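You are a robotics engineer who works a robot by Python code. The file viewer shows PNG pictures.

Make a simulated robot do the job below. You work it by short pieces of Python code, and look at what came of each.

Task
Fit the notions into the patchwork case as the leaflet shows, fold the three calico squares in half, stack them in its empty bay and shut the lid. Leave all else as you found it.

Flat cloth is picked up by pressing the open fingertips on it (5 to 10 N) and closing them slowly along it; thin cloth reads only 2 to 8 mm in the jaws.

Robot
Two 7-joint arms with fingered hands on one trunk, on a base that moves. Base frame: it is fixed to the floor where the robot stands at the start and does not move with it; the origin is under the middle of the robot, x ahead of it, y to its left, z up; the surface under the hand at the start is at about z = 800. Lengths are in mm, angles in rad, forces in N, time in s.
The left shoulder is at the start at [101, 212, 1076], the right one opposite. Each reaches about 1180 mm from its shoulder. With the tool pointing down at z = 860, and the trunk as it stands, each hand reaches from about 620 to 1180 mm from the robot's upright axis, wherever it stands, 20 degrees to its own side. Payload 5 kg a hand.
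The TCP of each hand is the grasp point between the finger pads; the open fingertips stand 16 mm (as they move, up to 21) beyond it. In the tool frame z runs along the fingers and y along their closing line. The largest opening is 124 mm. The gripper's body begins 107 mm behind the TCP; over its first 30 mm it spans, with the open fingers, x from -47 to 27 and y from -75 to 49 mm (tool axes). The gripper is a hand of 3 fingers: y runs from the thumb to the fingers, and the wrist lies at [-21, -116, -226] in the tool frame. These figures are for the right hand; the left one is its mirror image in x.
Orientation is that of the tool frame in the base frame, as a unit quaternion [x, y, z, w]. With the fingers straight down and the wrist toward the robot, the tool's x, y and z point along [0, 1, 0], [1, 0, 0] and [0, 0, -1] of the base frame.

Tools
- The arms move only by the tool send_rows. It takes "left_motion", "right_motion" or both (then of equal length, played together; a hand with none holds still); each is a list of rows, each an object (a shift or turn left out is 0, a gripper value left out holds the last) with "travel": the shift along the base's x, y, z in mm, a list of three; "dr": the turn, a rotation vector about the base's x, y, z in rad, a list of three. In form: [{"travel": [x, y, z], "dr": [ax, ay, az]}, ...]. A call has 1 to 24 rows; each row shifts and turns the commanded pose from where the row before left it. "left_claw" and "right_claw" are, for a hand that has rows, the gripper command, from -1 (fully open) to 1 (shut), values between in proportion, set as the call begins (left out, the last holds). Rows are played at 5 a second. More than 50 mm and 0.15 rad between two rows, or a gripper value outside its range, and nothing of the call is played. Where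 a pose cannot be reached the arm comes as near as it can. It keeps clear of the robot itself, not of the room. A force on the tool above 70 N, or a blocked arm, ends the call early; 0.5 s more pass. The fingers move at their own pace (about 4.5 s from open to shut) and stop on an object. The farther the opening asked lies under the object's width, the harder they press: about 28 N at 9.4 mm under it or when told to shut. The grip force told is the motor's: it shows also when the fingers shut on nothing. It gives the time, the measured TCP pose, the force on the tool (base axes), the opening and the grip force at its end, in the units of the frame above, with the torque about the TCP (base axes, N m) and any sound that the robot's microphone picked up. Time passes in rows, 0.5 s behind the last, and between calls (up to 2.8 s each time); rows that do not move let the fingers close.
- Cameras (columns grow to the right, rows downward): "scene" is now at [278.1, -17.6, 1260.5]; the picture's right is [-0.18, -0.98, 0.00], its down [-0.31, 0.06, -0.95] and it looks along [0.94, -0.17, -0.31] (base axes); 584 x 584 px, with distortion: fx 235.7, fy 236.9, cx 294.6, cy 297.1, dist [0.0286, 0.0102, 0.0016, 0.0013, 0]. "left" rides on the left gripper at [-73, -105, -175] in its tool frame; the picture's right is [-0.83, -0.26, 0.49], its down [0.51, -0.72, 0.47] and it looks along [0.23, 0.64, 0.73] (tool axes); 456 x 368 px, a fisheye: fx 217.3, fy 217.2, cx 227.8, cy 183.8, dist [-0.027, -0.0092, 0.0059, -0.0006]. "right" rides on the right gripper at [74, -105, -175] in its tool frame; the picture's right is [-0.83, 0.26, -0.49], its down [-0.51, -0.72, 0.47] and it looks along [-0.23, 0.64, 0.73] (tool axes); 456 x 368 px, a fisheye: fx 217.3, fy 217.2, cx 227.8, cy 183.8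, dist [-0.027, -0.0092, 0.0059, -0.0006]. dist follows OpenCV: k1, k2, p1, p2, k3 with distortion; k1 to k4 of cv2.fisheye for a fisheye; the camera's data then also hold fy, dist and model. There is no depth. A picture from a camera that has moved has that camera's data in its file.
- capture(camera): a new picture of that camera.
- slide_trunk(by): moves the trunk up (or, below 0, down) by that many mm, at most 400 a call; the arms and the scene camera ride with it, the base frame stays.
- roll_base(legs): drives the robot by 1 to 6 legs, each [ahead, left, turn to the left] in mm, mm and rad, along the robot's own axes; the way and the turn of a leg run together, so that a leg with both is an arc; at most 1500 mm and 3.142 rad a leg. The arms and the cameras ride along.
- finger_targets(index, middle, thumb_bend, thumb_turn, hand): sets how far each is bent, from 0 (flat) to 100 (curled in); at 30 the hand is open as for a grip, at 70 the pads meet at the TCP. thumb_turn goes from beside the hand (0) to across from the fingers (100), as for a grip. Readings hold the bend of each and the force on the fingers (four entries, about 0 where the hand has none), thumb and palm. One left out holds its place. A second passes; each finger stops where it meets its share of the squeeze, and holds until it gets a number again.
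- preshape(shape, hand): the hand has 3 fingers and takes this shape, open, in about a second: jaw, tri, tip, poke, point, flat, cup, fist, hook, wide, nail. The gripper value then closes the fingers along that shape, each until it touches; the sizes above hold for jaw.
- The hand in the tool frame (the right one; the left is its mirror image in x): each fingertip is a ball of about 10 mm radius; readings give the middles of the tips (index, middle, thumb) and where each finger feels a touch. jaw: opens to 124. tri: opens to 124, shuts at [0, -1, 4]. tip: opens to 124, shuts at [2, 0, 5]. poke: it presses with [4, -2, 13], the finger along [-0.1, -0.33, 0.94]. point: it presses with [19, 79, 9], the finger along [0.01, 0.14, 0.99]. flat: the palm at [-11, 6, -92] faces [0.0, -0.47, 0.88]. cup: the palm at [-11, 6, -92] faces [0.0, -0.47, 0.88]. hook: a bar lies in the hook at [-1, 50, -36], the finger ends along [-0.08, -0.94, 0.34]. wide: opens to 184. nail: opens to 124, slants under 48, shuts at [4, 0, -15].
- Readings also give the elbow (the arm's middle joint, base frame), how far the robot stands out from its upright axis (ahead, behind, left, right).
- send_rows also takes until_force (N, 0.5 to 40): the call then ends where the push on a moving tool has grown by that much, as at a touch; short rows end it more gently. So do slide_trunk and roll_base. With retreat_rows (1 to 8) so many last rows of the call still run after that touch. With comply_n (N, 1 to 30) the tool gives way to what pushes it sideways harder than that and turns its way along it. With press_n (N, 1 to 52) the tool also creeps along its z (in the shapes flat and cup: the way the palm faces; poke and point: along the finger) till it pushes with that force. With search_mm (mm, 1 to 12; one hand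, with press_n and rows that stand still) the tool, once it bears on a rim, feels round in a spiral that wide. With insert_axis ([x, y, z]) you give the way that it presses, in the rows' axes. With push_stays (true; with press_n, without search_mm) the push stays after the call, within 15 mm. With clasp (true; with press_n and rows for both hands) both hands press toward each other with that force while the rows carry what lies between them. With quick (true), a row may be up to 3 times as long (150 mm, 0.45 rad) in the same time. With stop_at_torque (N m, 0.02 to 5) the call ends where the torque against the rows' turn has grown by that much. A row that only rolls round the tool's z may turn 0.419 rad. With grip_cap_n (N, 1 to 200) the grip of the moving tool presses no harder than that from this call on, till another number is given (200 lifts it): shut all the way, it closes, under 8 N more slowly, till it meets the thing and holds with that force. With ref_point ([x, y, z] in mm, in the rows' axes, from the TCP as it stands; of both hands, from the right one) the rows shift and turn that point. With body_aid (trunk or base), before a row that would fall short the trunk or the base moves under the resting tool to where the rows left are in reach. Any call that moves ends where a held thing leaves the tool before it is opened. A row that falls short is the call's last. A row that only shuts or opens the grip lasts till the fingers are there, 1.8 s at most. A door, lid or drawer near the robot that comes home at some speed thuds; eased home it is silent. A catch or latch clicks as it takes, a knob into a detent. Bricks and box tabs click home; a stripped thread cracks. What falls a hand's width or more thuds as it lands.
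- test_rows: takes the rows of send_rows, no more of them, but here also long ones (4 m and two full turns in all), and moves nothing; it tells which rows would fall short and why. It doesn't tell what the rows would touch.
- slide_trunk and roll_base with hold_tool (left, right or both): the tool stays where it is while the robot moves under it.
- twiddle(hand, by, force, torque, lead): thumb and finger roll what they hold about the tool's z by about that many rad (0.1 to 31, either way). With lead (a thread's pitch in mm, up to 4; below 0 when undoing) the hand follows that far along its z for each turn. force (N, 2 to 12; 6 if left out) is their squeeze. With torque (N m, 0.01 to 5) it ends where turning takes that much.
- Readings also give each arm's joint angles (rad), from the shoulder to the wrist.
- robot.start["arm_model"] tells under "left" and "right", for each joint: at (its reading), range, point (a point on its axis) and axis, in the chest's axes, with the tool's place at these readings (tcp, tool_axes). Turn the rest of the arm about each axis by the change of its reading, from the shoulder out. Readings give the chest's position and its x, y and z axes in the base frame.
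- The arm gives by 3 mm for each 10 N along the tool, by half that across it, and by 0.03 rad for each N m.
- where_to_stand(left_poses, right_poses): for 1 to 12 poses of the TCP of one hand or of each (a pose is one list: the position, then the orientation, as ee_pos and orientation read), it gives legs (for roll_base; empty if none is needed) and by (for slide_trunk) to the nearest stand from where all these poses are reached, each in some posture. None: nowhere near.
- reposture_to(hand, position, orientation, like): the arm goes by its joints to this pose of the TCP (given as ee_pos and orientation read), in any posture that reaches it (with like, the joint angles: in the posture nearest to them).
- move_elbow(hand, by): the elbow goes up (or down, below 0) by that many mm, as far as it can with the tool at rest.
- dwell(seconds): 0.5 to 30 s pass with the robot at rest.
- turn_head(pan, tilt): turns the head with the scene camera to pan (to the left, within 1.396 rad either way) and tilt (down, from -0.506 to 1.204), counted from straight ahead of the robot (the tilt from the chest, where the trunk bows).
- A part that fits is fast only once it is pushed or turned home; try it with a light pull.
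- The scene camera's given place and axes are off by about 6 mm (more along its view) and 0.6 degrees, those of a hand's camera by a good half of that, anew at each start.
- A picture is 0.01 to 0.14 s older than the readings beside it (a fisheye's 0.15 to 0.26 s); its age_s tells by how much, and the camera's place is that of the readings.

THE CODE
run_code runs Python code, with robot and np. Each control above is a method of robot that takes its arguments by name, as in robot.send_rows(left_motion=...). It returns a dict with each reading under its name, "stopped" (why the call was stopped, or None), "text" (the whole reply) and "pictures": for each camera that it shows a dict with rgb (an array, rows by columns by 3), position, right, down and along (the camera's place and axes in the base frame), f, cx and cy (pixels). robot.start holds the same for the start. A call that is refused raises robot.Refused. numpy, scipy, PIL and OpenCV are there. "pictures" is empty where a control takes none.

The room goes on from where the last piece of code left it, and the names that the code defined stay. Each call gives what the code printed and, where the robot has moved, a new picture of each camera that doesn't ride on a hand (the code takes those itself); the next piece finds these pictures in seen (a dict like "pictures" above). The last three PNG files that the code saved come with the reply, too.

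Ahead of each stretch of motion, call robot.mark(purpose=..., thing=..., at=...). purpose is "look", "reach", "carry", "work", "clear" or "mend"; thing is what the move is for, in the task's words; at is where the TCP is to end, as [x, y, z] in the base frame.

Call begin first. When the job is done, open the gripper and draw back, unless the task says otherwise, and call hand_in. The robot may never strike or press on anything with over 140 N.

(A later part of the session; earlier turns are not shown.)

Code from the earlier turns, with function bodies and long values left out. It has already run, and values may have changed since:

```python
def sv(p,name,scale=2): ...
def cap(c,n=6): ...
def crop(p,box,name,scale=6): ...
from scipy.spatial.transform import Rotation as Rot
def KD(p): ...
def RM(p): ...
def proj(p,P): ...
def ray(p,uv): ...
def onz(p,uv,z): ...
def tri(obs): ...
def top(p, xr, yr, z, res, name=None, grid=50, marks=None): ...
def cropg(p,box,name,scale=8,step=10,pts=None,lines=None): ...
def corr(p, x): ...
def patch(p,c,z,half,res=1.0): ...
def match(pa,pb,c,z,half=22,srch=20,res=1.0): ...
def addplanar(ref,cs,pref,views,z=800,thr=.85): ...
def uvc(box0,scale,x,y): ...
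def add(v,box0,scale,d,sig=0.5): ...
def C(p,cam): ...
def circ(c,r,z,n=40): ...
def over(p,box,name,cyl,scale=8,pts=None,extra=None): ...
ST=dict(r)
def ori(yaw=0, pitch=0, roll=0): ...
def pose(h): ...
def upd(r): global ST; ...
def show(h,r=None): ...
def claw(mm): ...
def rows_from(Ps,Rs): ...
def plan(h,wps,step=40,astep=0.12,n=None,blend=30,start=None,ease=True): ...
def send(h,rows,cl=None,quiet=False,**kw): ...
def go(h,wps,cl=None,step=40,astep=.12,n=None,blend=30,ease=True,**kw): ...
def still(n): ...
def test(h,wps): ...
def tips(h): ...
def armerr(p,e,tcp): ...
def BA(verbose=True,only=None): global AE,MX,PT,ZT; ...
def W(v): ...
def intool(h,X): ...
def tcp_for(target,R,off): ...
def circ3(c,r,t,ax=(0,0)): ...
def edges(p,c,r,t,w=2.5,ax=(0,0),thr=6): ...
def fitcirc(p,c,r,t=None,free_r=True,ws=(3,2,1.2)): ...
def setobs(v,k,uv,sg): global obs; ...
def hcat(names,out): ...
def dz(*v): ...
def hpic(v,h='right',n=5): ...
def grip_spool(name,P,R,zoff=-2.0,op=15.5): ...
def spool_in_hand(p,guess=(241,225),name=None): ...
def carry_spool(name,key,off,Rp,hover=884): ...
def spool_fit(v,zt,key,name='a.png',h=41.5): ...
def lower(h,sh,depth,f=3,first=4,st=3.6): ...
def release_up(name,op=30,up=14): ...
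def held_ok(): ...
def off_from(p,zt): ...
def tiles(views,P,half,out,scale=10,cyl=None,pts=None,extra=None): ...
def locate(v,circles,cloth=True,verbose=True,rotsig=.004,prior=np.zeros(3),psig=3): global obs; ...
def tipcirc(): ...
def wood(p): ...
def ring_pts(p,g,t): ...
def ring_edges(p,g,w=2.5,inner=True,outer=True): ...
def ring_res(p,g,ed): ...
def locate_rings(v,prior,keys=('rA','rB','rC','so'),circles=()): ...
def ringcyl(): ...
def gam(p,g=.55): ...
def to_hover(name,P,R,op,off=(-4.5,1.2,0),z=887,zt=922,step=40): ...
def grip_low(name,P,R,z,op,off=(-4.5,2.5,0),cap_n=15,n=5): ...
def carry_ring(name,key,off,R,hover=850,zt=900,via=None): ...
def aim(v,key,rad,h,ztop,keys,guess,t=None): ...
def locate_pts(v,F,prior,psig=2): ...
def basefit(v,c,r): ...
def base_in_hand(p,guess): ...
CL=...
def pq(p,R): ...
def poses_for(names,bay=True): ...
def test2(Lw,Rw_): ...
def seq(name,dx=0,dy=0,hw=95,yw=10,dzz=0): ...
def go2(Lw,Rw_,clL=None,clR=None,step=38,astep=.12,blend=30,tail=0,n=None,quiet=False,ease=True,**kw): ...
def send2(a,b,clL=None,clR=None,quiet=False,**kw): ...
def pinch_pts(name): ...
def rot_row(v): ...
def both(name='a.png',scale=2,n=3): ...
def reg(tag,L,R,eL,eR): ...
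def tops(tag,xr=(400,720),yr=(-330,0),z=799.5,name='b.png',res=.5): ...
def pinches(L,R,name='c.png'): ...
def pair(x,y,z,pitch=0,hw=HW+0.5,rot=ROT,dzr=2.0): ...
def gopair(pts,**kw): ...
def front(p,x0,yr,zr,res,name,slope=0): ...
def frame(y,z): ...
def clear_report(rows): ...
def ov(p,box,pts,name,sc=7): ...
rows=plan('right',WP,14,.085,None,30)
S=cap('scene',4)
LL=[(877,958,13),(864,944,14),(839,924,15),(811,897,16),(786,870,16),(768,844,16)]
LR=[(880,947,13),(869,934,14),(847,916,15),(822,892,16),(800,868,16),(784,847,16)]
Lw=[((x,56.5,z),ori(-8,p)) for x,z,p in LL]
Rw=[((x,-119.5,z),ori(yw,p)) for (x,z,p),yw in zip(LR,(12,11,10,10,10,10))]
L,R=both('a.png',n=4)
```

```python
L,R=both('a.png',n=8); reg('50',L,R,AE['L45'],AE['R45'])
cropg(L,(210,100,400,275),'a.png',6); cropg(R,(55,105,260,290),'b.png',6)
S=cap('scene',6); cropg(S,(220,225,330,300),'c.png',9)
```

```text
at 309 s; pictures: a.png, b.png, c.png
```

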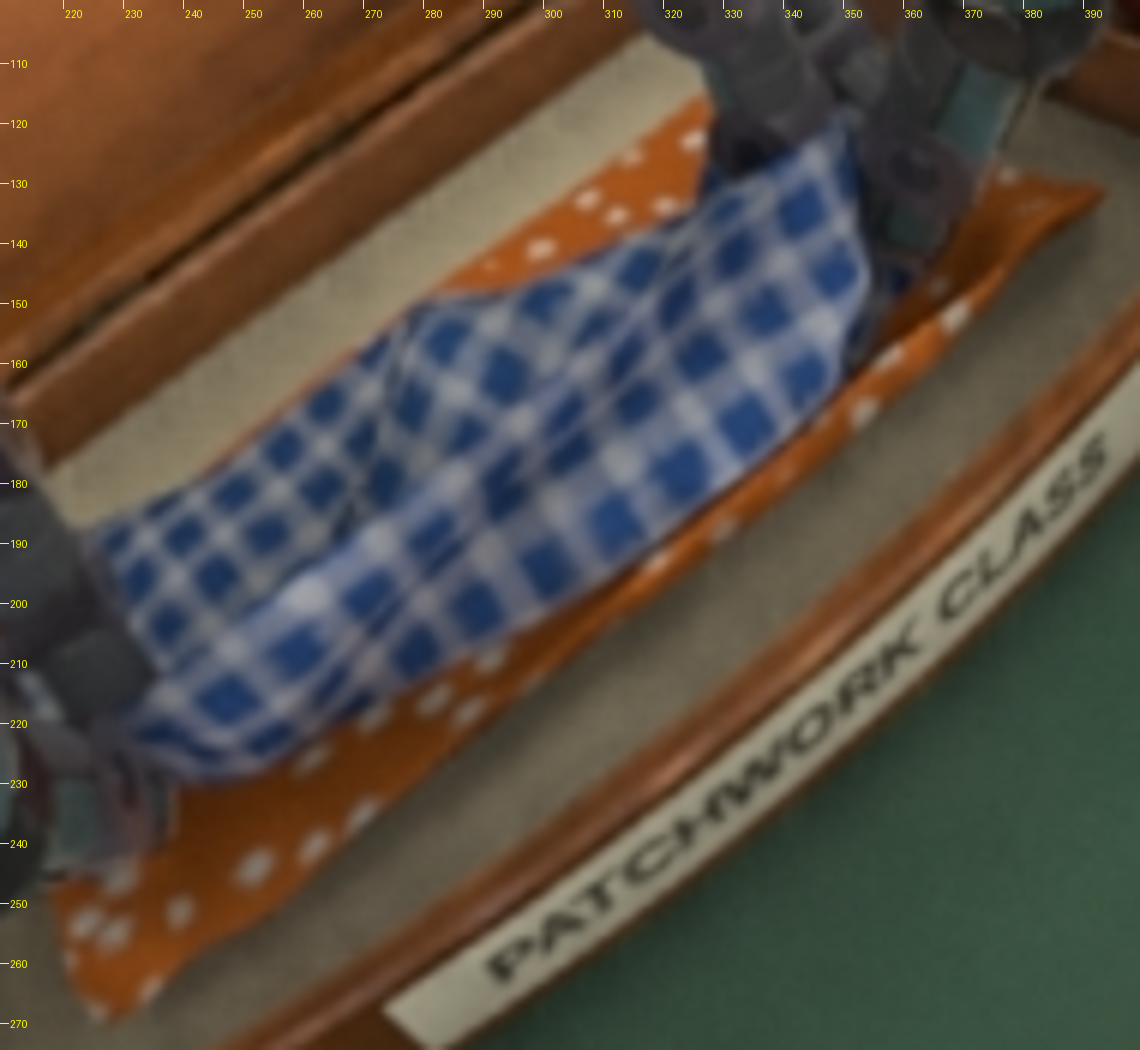

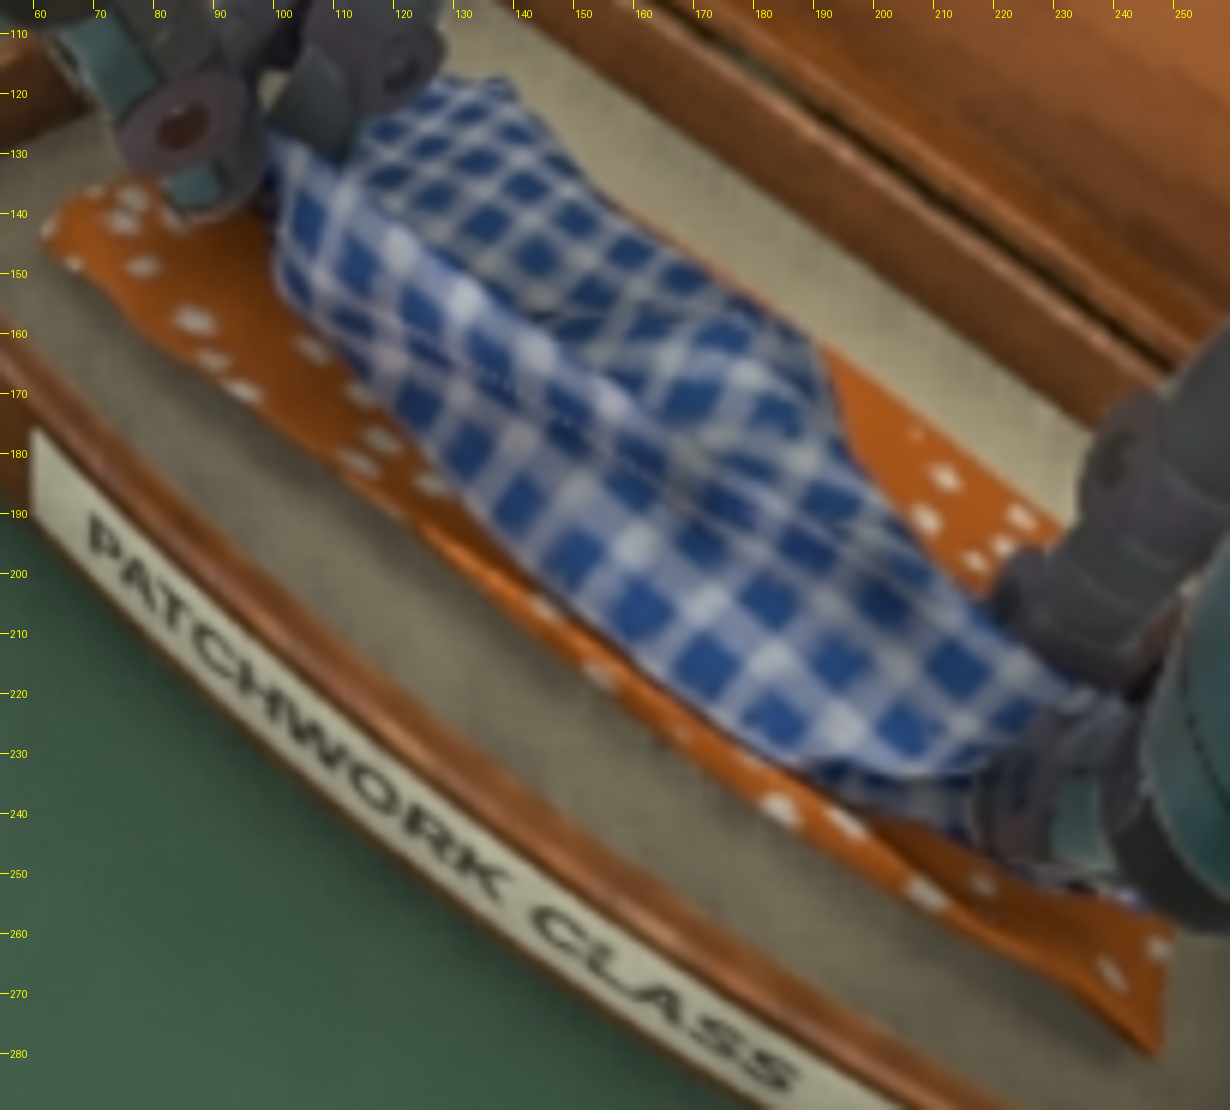

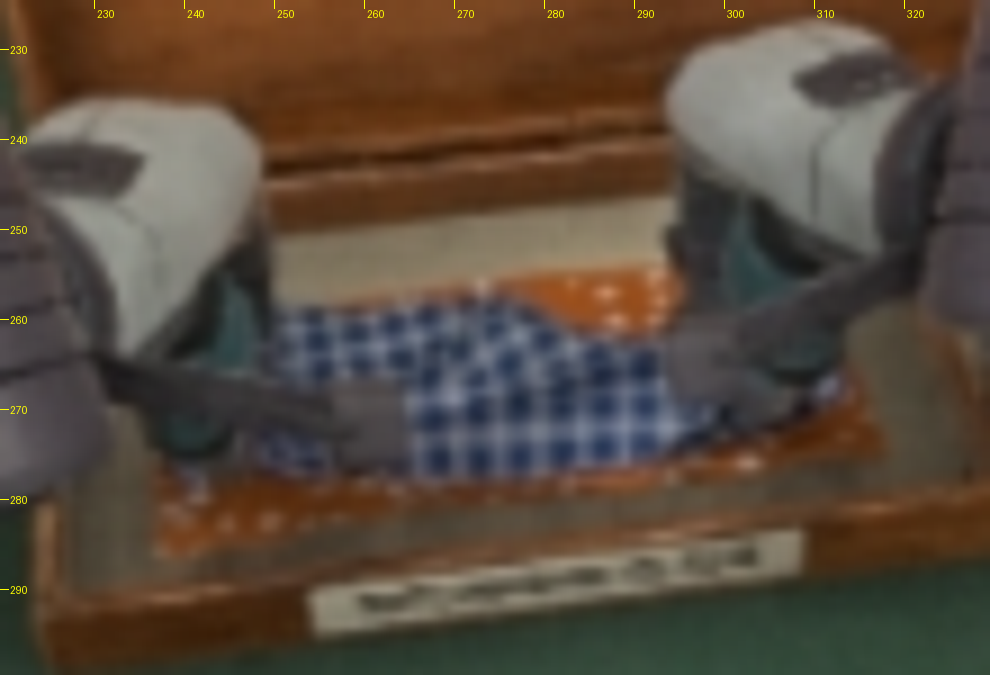

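```python
def clear2(a,b):
    pL,RL=pose('left'); pR,RR=pose('right'); pL=np.array(pL,float); pR=np.array(pR,float)
    M=np.array([[74,-105,-175],[40,-100,-180],[-21,-116,-226],[0,-75,-107],[0,30,-110],[-10,-50,-140],[0,0,0]],float); rad=np.array([20,10,42,20,25,35,20])
    out=[]
    for u,w in zip(a,b):
        pL=pL+np.array(u.get('travel',[0,0,0])); RL=Rot.from_rotvec(u.get('dr',[0,0,0]))*RL
        pR=pR+np.array(w.get('travel',[0,0,0])); RR=Rot.from_rotvec(w.get('dr',[0,0,0]))*RR
        A=pL+RL.apply(M*[-1,1,1]); B=pR+RR.apply(M)
        D=np.linalg.norm(A[:,None]-B[None],axis=2)-rad[:,None]-rad[None]; k=np.unravel_index(D.argmin(),D.shape)
        out.append((int(D.min()),int(k[0]),int(k[1]),round(float(np.linalg.norm(pL-pR)),1)))
    print(out)
def rows2(Lw,Rw_,step=20,astep=.1,blend=20,n=None):
    if n is None: n=max(len(plan('left',Lw,step,astep,None,blend)),len(plan('right',Rw_,step,astep,None,blend)))
    return plan('left',Lw,step,astep,n,blend),plan('right',Rw_,step,astep,n,blend)
for lp,ly,rp,ry,rr in[(12,-14,28,8,-22),(10,-16,30,10,-22),(8,-14,32,8,-25),(14,-20,26,14,-22)]:
    Lw=[((830,56.5,925),ori((ly-8)/2,(lp+16)/2)),((880,57.5,984),ori(ly,lp))]
    Rw=[((840,-120.5,920),ori(ry,(rp+16)/2+3,rr/2)),((884,-121.5,974),ori(ry,rp,rr))]
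    a,b=rows2(Lw,Rw); clear2(a,b); print(robot.test_rows(left_motion=a,right_motion=b)['text'][:300])
```

```text
[(34, 0, 0, 176.3), (29, 0, 0, 176.5), (26, 0, 0, 176.7), (26, 0, 0, 176.9), (27, 0, 0, 177.1), (31, 0, 0, 177.4), (35, 0, 0, 177.8), (41, 0, 0, 178.3), (47, 0, 0, 178.8), (53, 0, 0, 179.2), (55, 0, 0, 179.3)]
every row is in reach
left fingertips at the last pose, as now bent (base frame): [[891.0, 47.0, 983.0], [888.0, 72.0, 980.0], [875.0, 58.0, 980.0]]
right fingertips at the last pose, as now bent (base frame): [[890.0, -112.0, 968.0], [888.0, -138.0, 976.0], [877.0, -124.0, 966.0]]
[(34, 0, 0, 176.3), (32, 0, 0, 176.5), (31, 0, 0, 176.7), (32, 0, 0, 176.9), (36, 0, 0, 177.1), (42, 0, 0, 177.4), (47, 0, 0, 177.8), (53, 0, 0, 178.3), (61, 0, 0, 178.8), (68, 0, 0, 179.2), (70, 0, 0, 179.3)]
every row is in reach
left fingertips at the last pose, as now bent (base frame): [[891.0, 46.0, 983.0], [888.0, 72.0, 980.0], [875.0, 58.0, 980.0]]
right fingertips at the last pose, as now bent (base frame): [[890.0, -112.0, 968.0], [888.0, -138.0, 976.0], [877.0, -124.0, 966.0]]
[(33, 0, 0, 176.3), (28, 0, 0, 176.5), (26, 0, 0, 176.7), (27, 0, 0, 176.9), (32, 0, 0, 177.1), (40, 0, 0, 177.4), (48, 0, 0, 177.8), (57, 0, 0, 178.3), (65, 0, 2, 178.8), (65, 0, 2, 179.2), (65, 0, 2, 179.3)]
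every row is in reach
left fingertips at the last pose, as now bent (base frame): [[891.0, 47.0, 982.0], [887.0, 72.0, 980.0], [875.0, 58.0, 981.0]]
right fingertips at the last pose, as now bent (base frame): [[890.0, -113.0, 968.0], [887.0, -138.0, 977.0], [877.0, -124.0, 965.0]]
[(36, 0, 0, 176.3), (36, 0, 0, 176.5), (37, 0, 0, 176.7), (40, 0, 0, 176.9), (44, 0, 0, 177.1), (49, 0, 0, 177.4), (51, 0, 0, 177.8), (54, 0, 0, 178.3), (59, 0, 0, 178.8), (62, 0, 0, 179.2), (64, 0, 0, 179.3)]
every row is in reach
left fingertips at the last pose, as now bent (base frame): [[890.0, 45.0, 984.0], [889.0, 71.0, 980.0], [876.0, 58.0, 980.0]]
right fingertips at the last pose, as now bent (base frame): [[889.0, -112.0, 968.0], [889.0, -137.0, 976.0], [877.0, -125.0, 966.0]]
at 309 s; pictures: scene
```

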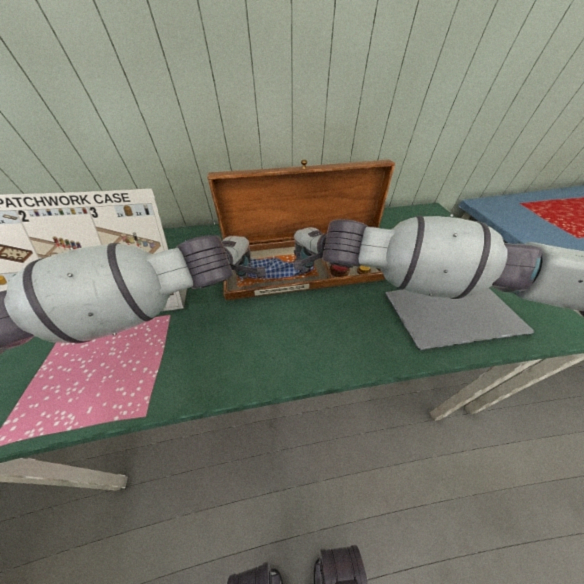

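```python
Lw=[((815,56.5,915),ori(-10,10)),((880,57.5,984),ori(-10,10))]
Rw=[((826,-120.5,911),ori(8,27,-7)),((884,-121.5,974),ori(5,30,-24))]
a,b=rows2(Lw,Rw,step=15,astep=.07); clear2(a,b); t=robot.test_rows(left_motion=a,right_motion=b)['text']; print(t[:100])
if t.startswith('every row'):
    robot.mark(purpose='mend',thing='blue calico square (lift to lay it anew)',at=[880,57,984])
    r=send2(a+still(3),b+still(3)); print(ST['right_fingertips'],ST['left_fingertips'])
    L,R=both('a.png',n=4); reg('51',L,R,AE['L45'],AE['R45'])
    tops('51',(700,950),(-210,140),812,'b.png',res=.45)
    S=cap('scene',4); front(C(S,'s'),890,(-200,130),(790,1000),.35,'c.png',-0.0)
```

```text
[(34, 0, 0, 176.3), (32, 0, 0, 176.5), (31, 0, 0, 176.7), (33, 0, 0, 176.9), (36, 0, 0, 177.1), (42, 0, 0, 177.3), (45, 0, 0, 177.5), (44, 0, 0, 177.8), (46, 0, 0, 178.1), (49, 0, 0, 178.4), (53, 0, 0, 178.7), (49, 0, 2, 179.0), (45, 0, 2, 179.2), (43, 0, 2, 179.3)]
every row is in reach
left fingertips at the last pose, as now bent (base frame): [[892.0, 48.0, 983
[left] t=312.7 p=[880.1  57.5 984.4] yaw/pitch/roll=[-10.1   10.09   0.08] F=[-0.3, 0.2, -0.5] T=[-0.07, -0.09, 0.0] open=0.0 grip=24.8 ff=[0.0, 0.1, 0.0, 0.1, 0.0, 0.0] stopped=None
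[right] t=312.7 p=[ 884.4 -122.1  974.1] yaw/pitch/roll=[  4.97  29.91 -23.72] F=[-0.1, -0.2, 0.1] T=[0.02, -0.01, 0.07] open=0.0 grip=18.1 ff=[0.0, 0.0, 0.1, 0.1, 0.0, 0.0] stopped=None
   > left_mean force: [-0.16, 0.11, -0.61]
   > right_mean force: [-0.01, -0.21, 0.19]
   > left joints allow a turn about the tool's z of: [3.491, -2.269]
   > right joints allow a turn about the tool's z of: [0.873, -3.491]
elbows [486.2, 469.0, 1122.9] [481.1, -469.0, 1092.0]
[[10.7, 3.1, 4.5], [-15.9, 1.2, 4.8], [-1.3, -10.9, 4.5]] [[-8.1, 12.9, 4.5], [16.6, 3.1, 4.0], [-0.7, -4.8, 3.8]]
at 317 s; pictures: scene, a.png, b.png, c.png
```

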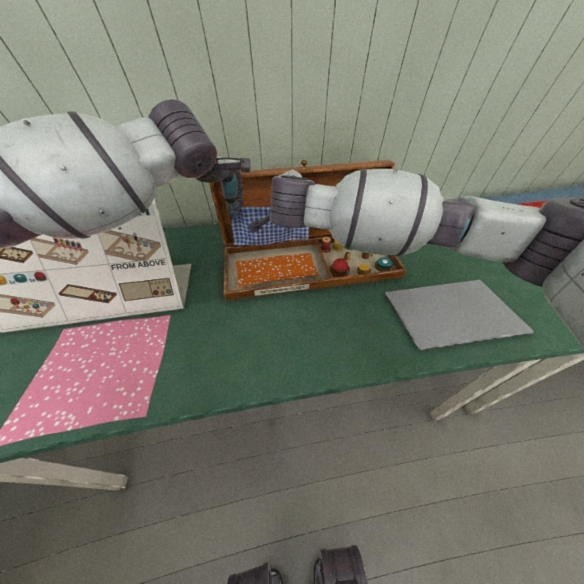

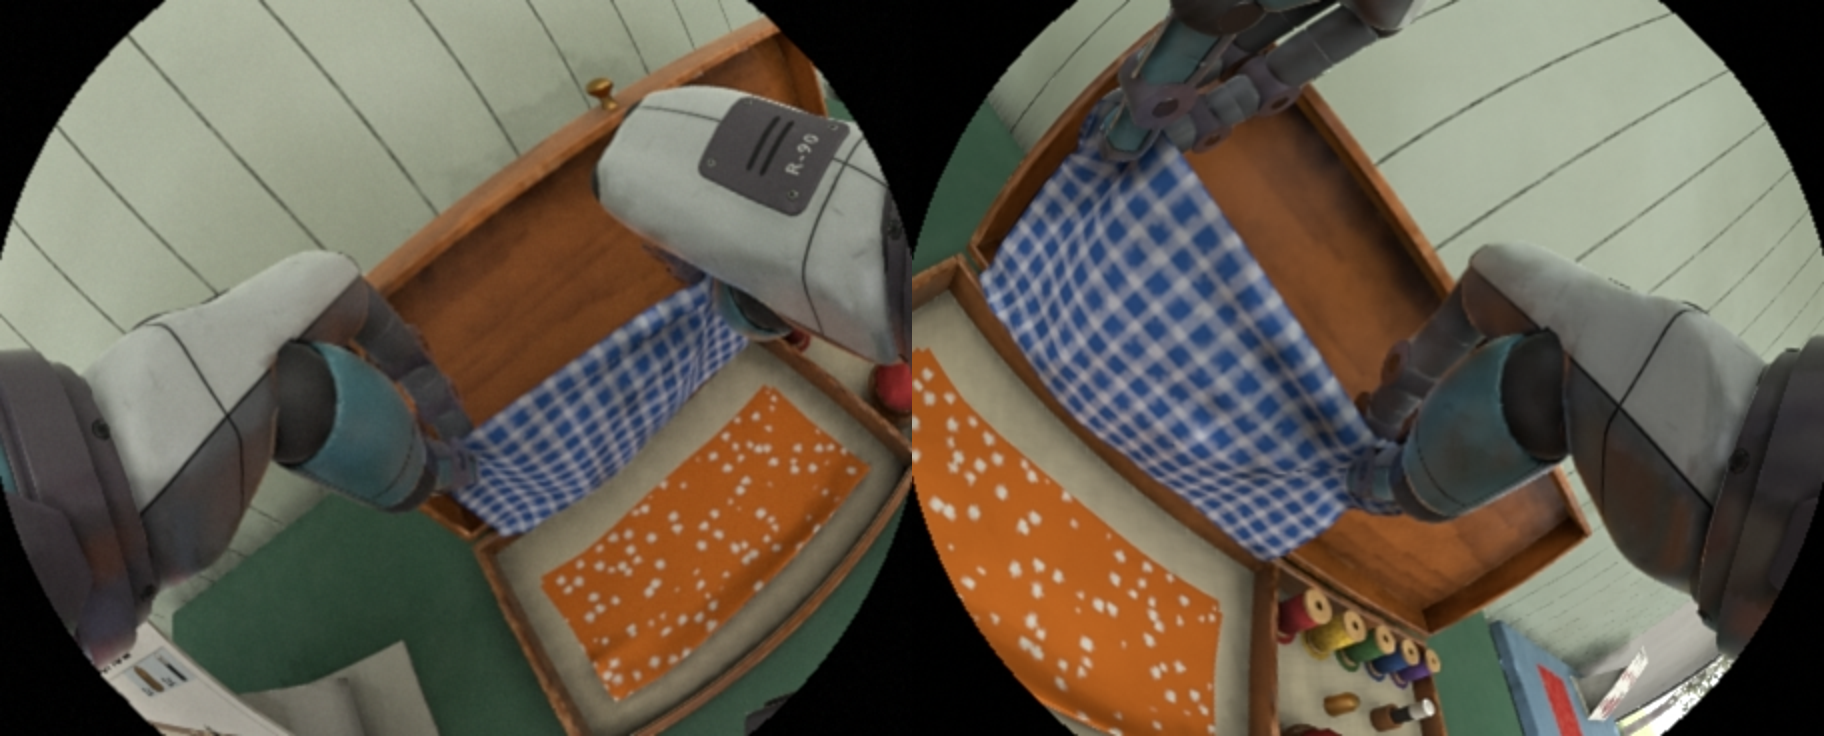

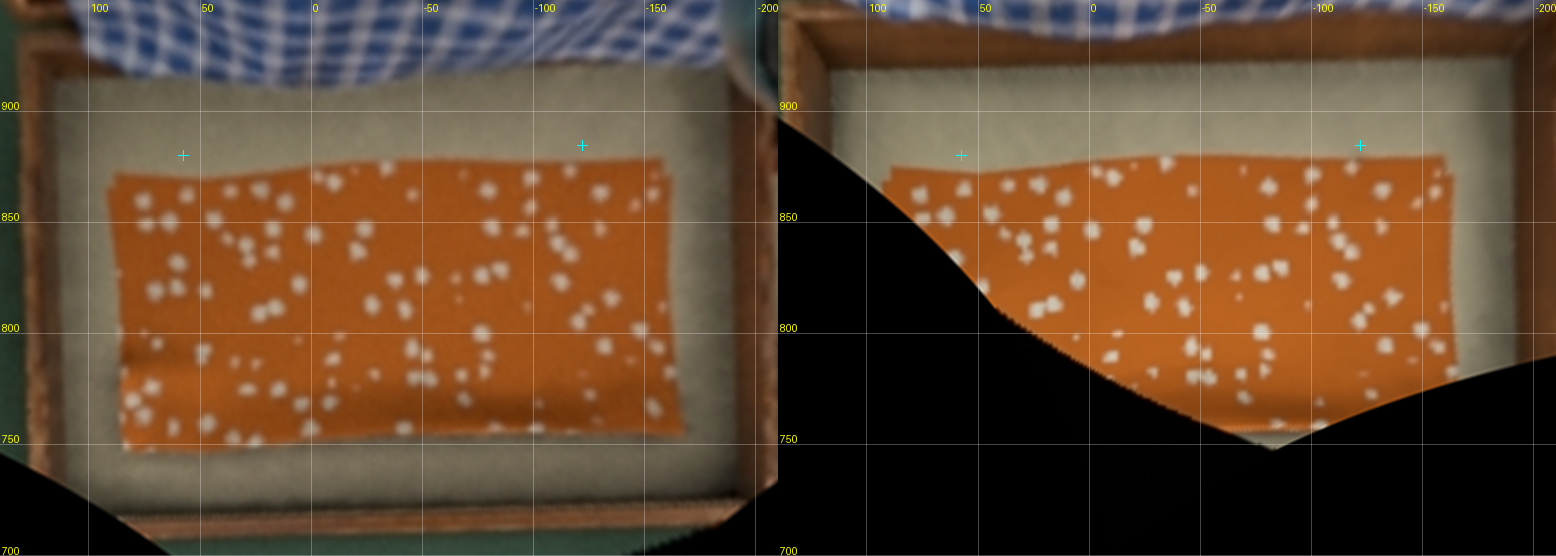

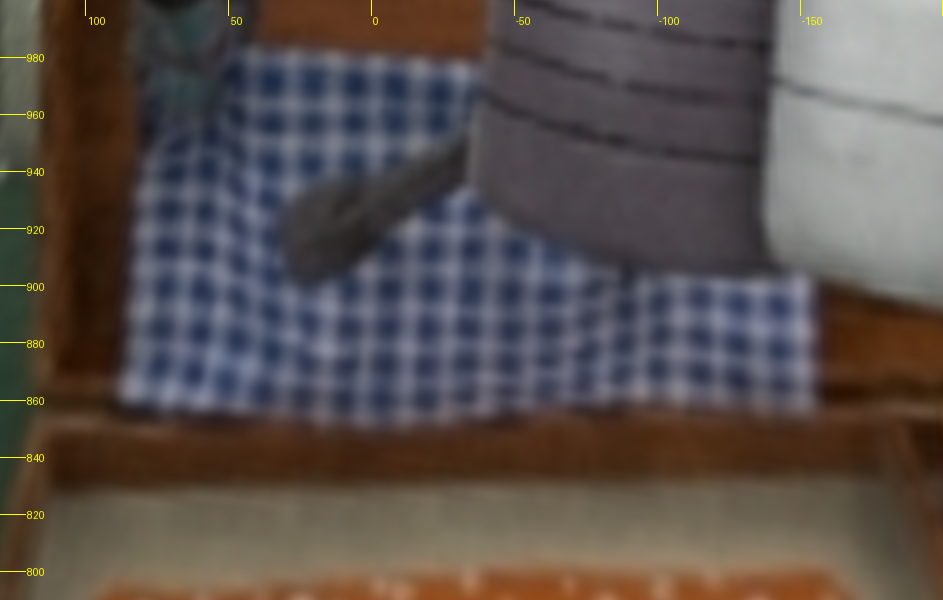

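```python
print(tri([(W('L51'),(252.5,267.5)),(W('R51'),(34,138.5))]), onz(W('R51'),(180,280),848))
LL=[(872,953,10),(858,938,11),(834,916,12),(808,890,12),(785,866,13),(767,845,13)]
LR=[(877,941,30),(866,927,30),(846,909,30),(823,887,30),(802,865,30),(785,847,30)]
Lw=[((x,57,z),ori(-10,p)) for x,z,p in LL]; Rw=[((x,-121.5,z),ori(5,p,rl)) for (x,z,p),rl in zip(LR,(-24,-24,-23,-22,-20,-18))]
a,b=rows2(Lw,Rw,step=12,blend=12); clear2(a,b); t=robot.test_rows(left_motion=a,right_motion=b)['text']; print(t[:100])
if t.startswith('every row'):
    robot.mark(purpose='carry',thing='blue calico square (lay it on the orange one)',at=[767,57,845])
    r=send2(a+still(2),b+still(2))
    L,R=both('a.png',n=4); reg('52',L,R,AE['L45'],AE['R45'])
    tops('52',(700,950),(-210,140),815,'c.png',res=.45)
```

```text
(array([892.35,  83.56, 867.75]), [array([ 0.1, -0.1]), array([-0.1, -0.1])]) [ 910.96 -175.19  848.  ]
[(43, 0, 2, 179.7), (42, 0, 2, 179.4), (41, 0, 2, 179.0), (39, 0, 2, 178.9), (36, 0, 2, 179.0), (35, 0, 2, 179.0), (35, 0, 2, 179.1), (35, 0, 2, 179.1), (36, 0, 2, 179.1), (36, 0, 2, 179.1), (37, 0, 2, 179.2), (38, 0, 2, 179.2), (39, 0, 2, 179.3), (40, 0, 0, 179.3), (38, 0, 0, 179.4), (36, 0, 0, 179.4), (35, 0, 0, 179.4)]
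every row is in reach
left fingertips at the last pose, as now bent (base frame): [[779.0, 47.0, 844
[left] t=324.2 p=[766.9  57.3 845.1] yaw/pitch/roll=[-9.95 12.81 -0.11] F=[0.1, 0.1, 0.1] T=[-0.01, 0.03, 0.0] open=0.0 grip=25.4 ff=[0.1, 0.1, 0.0, 0.0, 0.0, 0.0] stopped=None
[right] t=324.2 p=[ 784.9 -120.9  847.1] yaw/pitch/roll=[  4.71  30.   -17.77] F=[-0.1, -0.3, 0.2] T=[0.03, 0.02, 0.06] open=0.0 grip=18.2 ff=[0.0, 0.0, 0.1, 0.0, 0.0, 0.0] stopped=None
   > left_mean force: [0.13, 0.12, 0.08]
   > right_mean force: [-0.21, -0.4, 0.12]
   > left joints allow a turn about the tool's z of: [4.014, -1.92]
   > right joints allow a turn about the tool's z of: [0.524, -4.014]
elbows [434.9, 513.9, 1045.0] [432.0, -507.9, 1023.8]
at 326 s; pictures: scene, a.png, c.png
```

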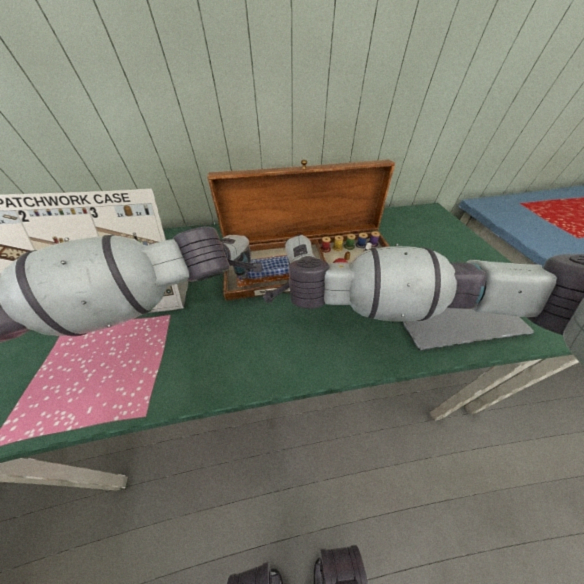

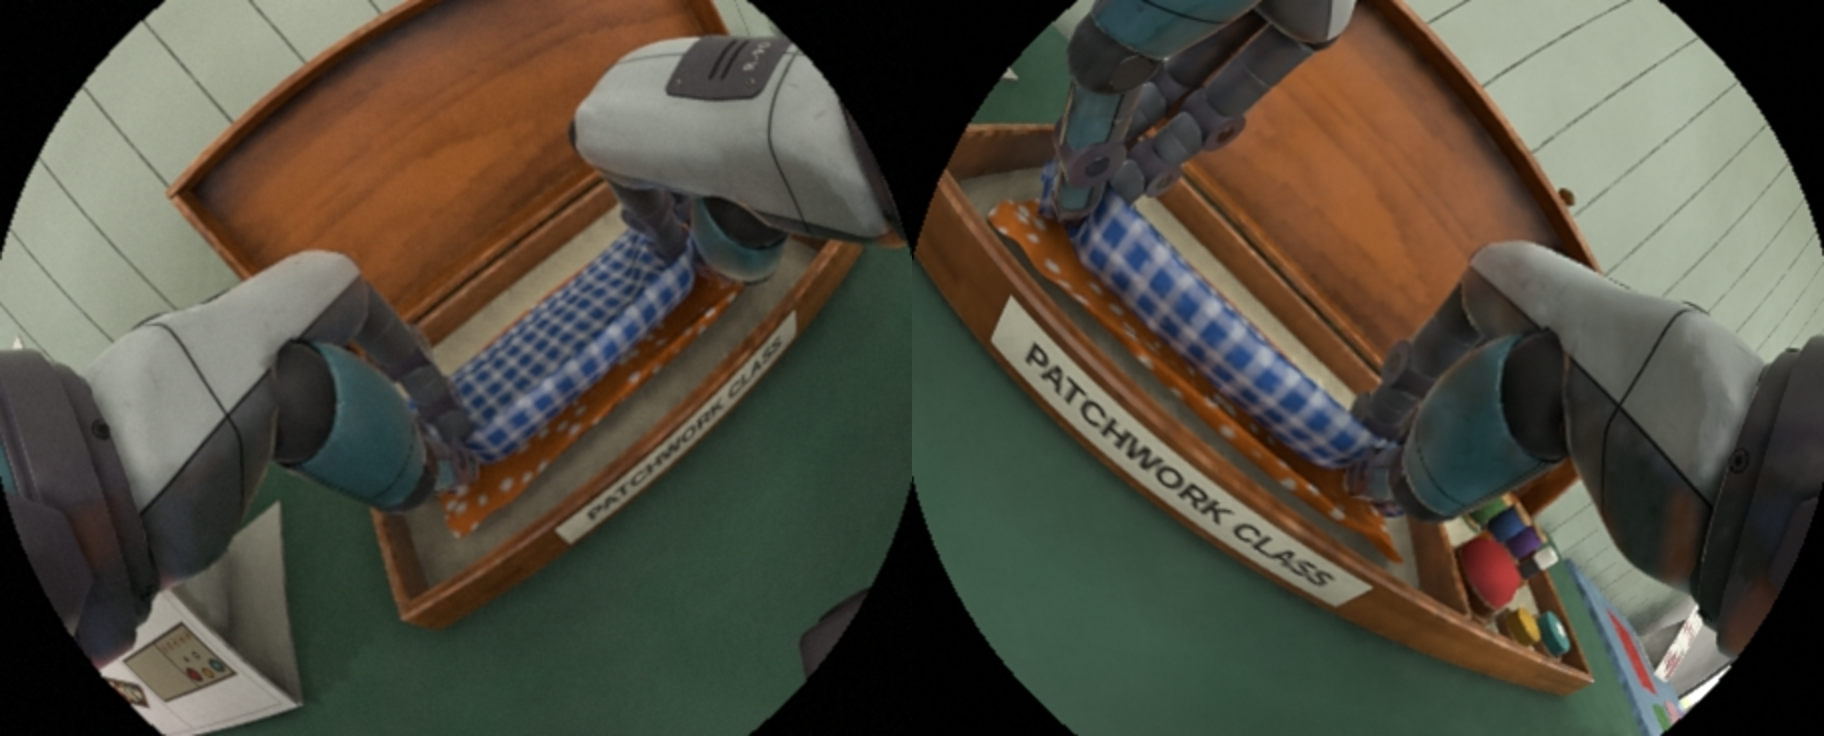

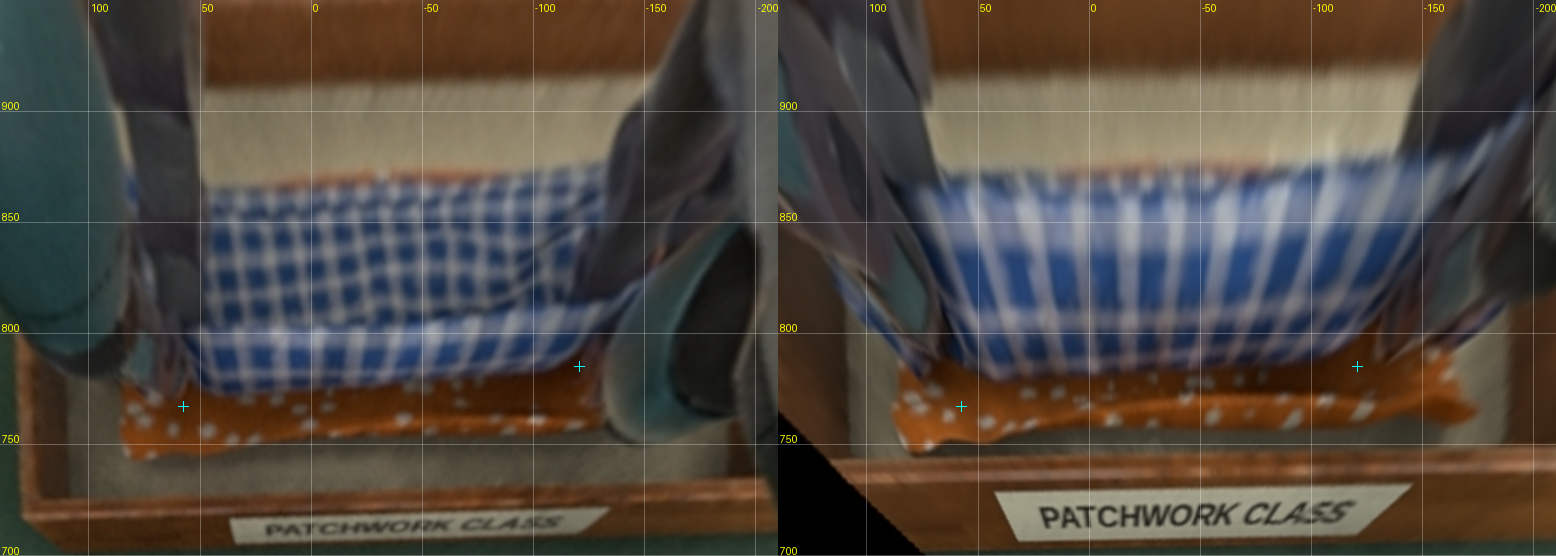

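```python
robot.mark(purpose='clear',thing='blue calico square',at=[754,58,895])
r=send2(still(6),still(6),claw(26),claw(26),quiet=True)
Lw=[((762,57,857),ori(-10,12)),((754,60,895),ori(-10,9))]
Rw=[((778,-121.5,859),ori(6,29,-14)),((764,-128,897),ori(8,18,-2))]
a,b=rows2(Lw,Rw,step=14,astep=.07,blend=12); clear2(a,b)
r=send2(a+still(2),b+still(2))
L,R=both('a.png',n=4); reg('53',L,R,AE['L45'],AE['R45'])
tops('53',(700,950),(-210,140),815,'c.png',res=.45)
```

```text
[(34, 0, 0, 179.0), (33, 0, 0, 179.4), (30, 0, 0, 180.8), (30, 0, 0, 182.6), (32, 0, 0, 184.5), (37, 0, 0, 186.3), (41, 0, 0, 187.7), (43, 0, 0, 188.3)]
[left] t=330.4 p=[754.   59.9 893.9] yaw/pitch/roll=[-10.07   9.31  -0.32] F=[0.4, 0.1, -0.4] T=[-0.04, 0.01, -0.03] open=25.2 grip=0.0 ff=[0.1, 0.1, 0.1, 0.0, 0.0, 0.1] stopped=None
[right] t=330.4 p=[ 763.4 -128.2  896.9] yaw/pitch/roll=[ 8.19 18.23 -1.89] F=[0.0, -0.3, 0.1] T=[0.02, 0.0, 0.03] open=25.5 grip=0.1 ff=[0.1, 0.0, 0.0, 0.1, 0.0, 0.1] stopped=None
   > left_mean force: [0.32, 0.21, -0.33]
   > right_mean force: [-0.06, -0.19, 0.06]
   > left joints allow a turn about the tool's z of: [4.014, -1.92]
   > right joints allow a turn about the tool's z of: [1.745, -4.014]
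elbows [441.2, 517.0, 1075.1] [393.0, -566.1, 1074.0]
at 330 s; pictures: scene, a.png, c.png
```

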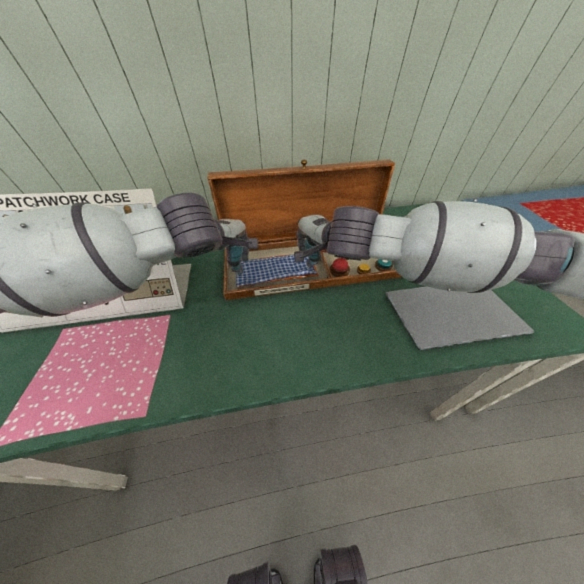

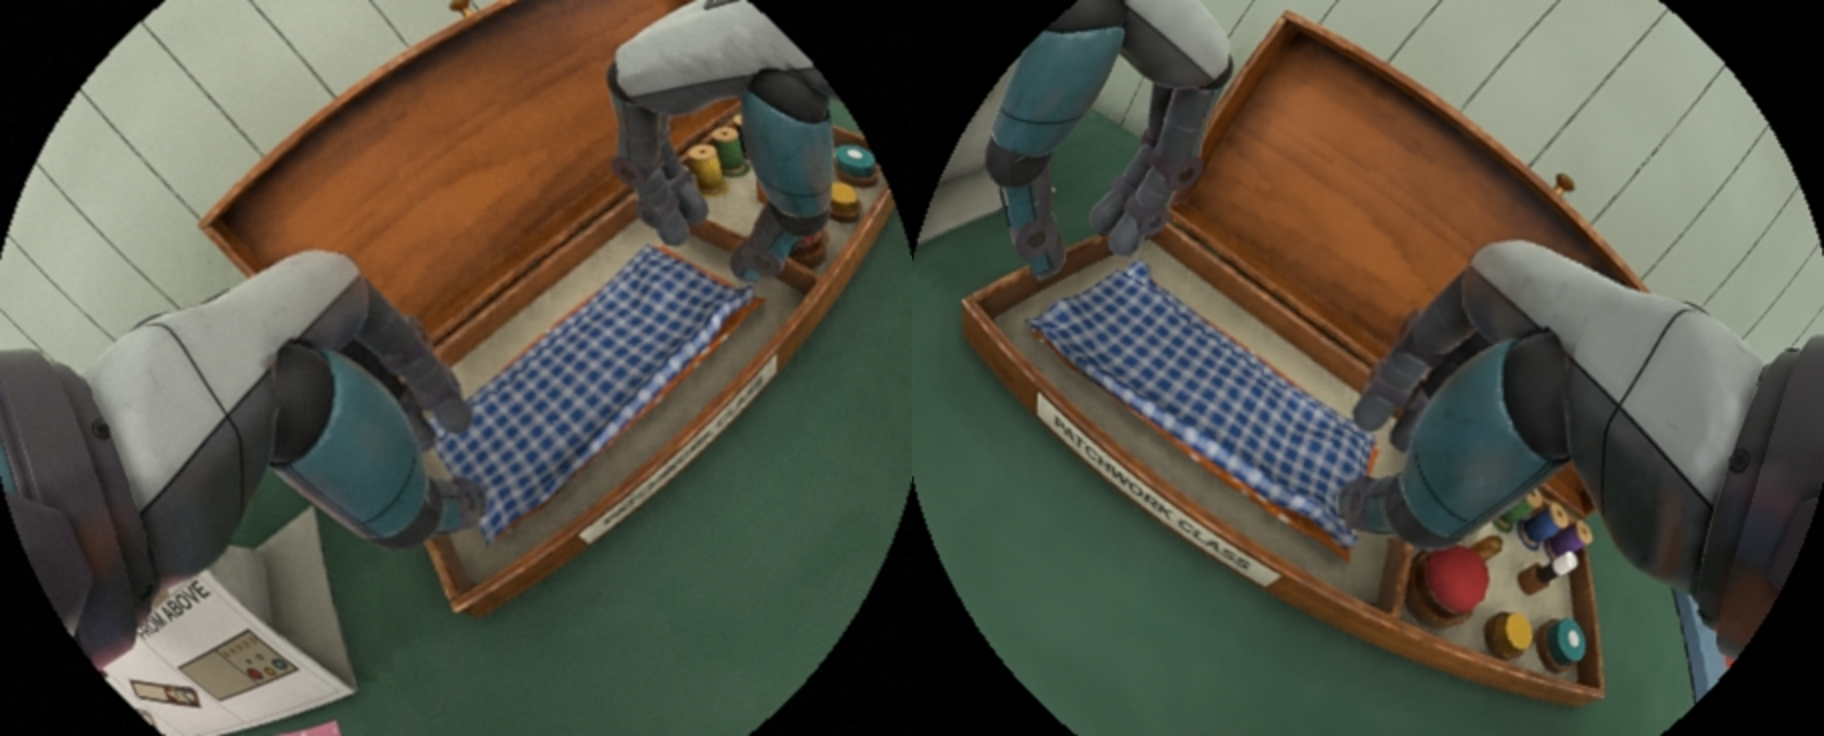

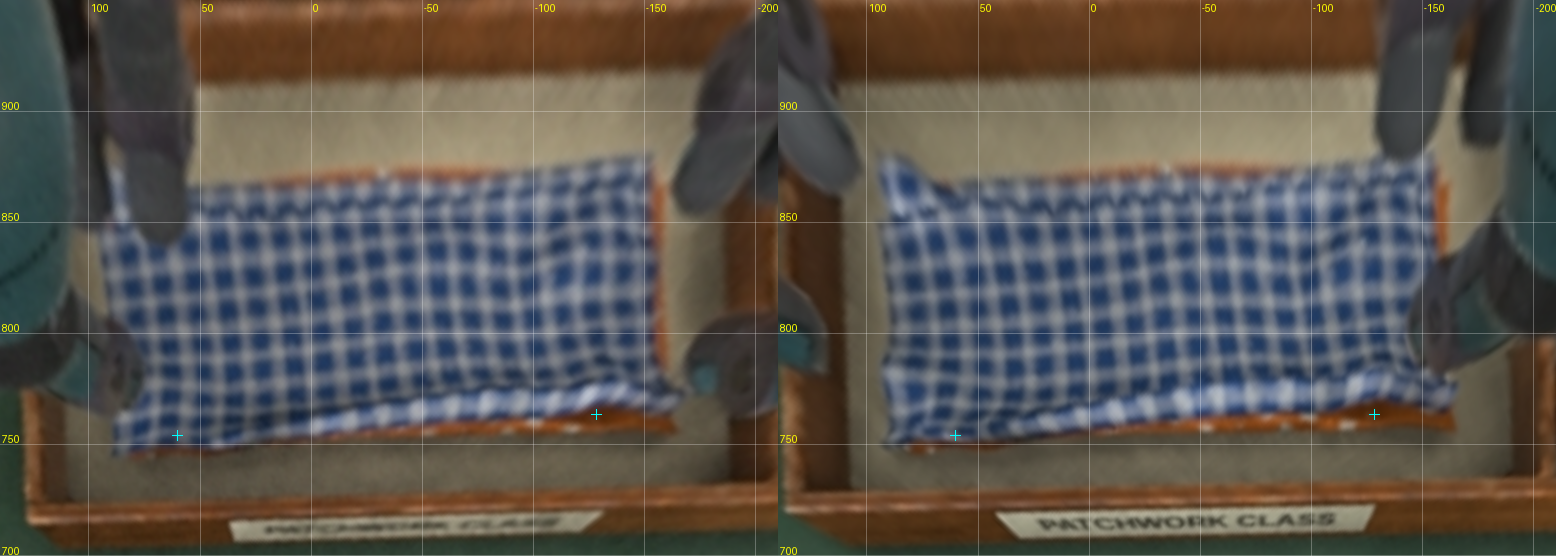

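```python
L,R=both('a.png',n=8); reg('53',L,R,AE['L45'],AE['R45'])
cropg(R,(45,115,235,290),'a.png',6)
S=cap('scene',8); cropg(S,(220,235,330,305),'b.png',9)
top(C(S,'s'),(380,740),(200,580),799.5,.5,'c.png',marks=[v for v in CL['pink'].values()])
```

```text
at 330 s; pictures: a.png, b.png, c.png
```

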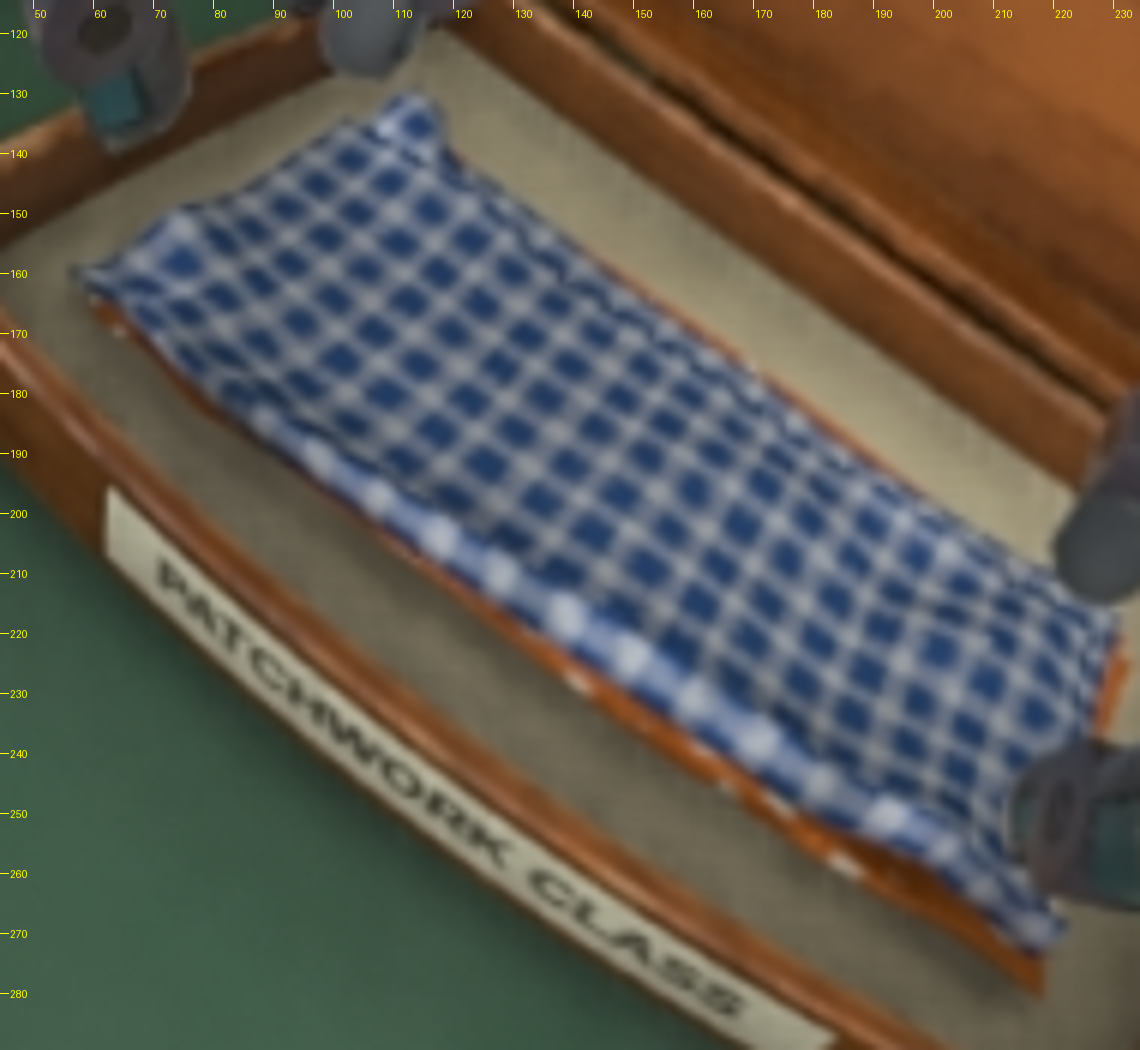

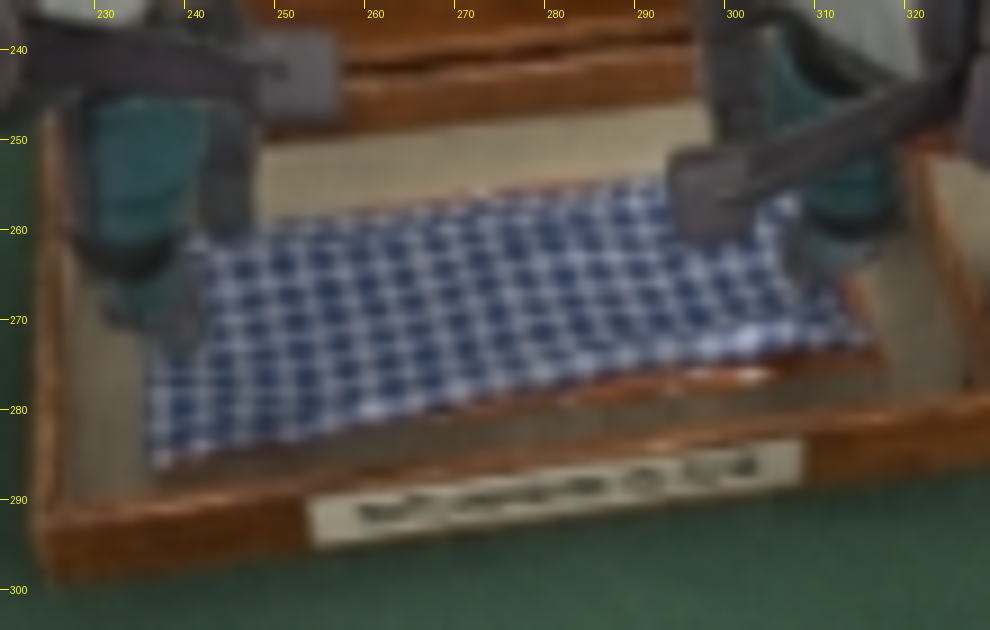

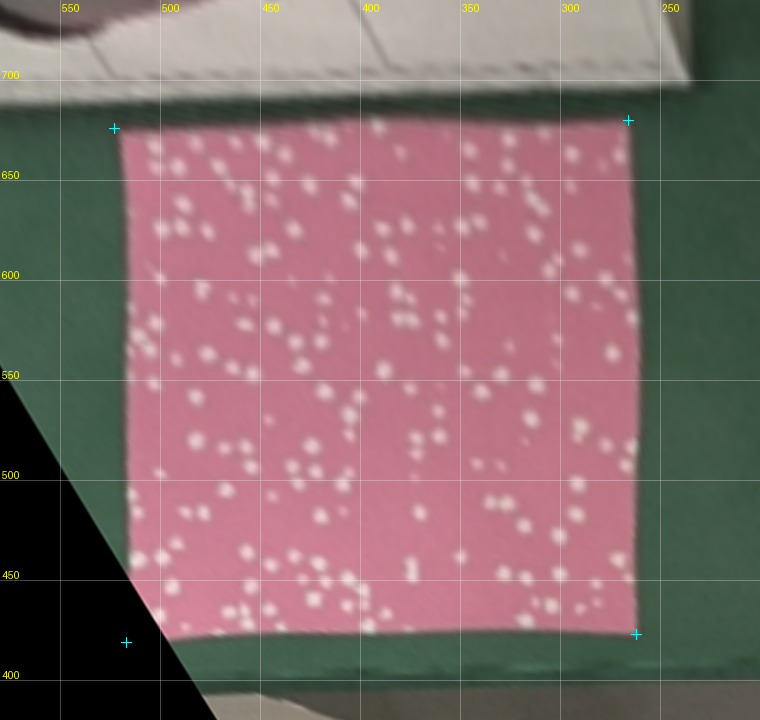

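```python
pLk,pRk=pinch_pts('pink'); print(pLk,pRk)
Lw=[((630,95,908),ori(-9,5)),((565,380,900),ori(-8,2)),((pLk[0],pLk[1],862),ori(-7,2))]
Rw=[((640,-95,910),ori(8,8)),((568,190,902),ori(9,2)),((pRk[0],pRk[1],864),ori(9,0.3))]
a,b=rows2(Lw,Rw,step=36,astep=.1,blend=70); print(len(a)); clear2(a,b); t=robot.test_rows(left_motion=a,right_motion=b)['text']; print(t[:200])
p=np.array(pose('left')[0]); print([tuple((p:=p+np.array(w['travel'])).round()) for w in a][:10])
```

```text
[548.02 486.99] [550.98 297.01]
17
[(44, 0, 0, 188.6), (43, 0, 0, 188.9), (41, 0, 0, 189.2), (40, 0, 0, 189.4), (39, 0, 0, 189.4), (38, 0, 0, 189.3), (38, 0, 0, 189.3), (38, 0, 0, 189.5), (37, 0, 0, 189.6), (37, 0, 0, 189.7), (37, 0, 0, 189.9), (36, 0, 0, 190.0), (36, 0, 0, 190.0), (35, 0, 0, 190.1), (34, 0, 0, 190.0), (34, 0, 0, 190.0), (33, 0, 0, 190.0)]
every row is in reach
left fingertips at the last pose, as now bent (base frame): [[570.0, 475.0, 858.0], [573.0, 500.0, 858.0], [525.0, 490.0, 859.0]]
right fingertips at the last pose, as now bent (
[(np.float64(737.0), np.float64(65.0), np.float64(896.0)), (np.float64(709.0), np.float64(73.0), np.float64(899.0)), (np.float64(676.0), np.float64(83.0), np.float64(903.0)), (np.float64(650.0), np.float64(99.0), np.float64(905.0)), (np.float64(630.0), np.float64(121.0), np.float64(906.0)), (np.float64(618.0), np.float64(151.0), np.float64(906.0)), (np.float64(610.0), np.float64(184.0), np.float64(905.0)), (np.float64(602.0), np.float64(218.0), np.float64(905.0)), (np.float64(594.0), np.float64(252.0), np.float64(904.0)), (np.float64(586.0), np.float64(286.0), np.float64(903.0))]
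at 330 s; pictures: scene
```

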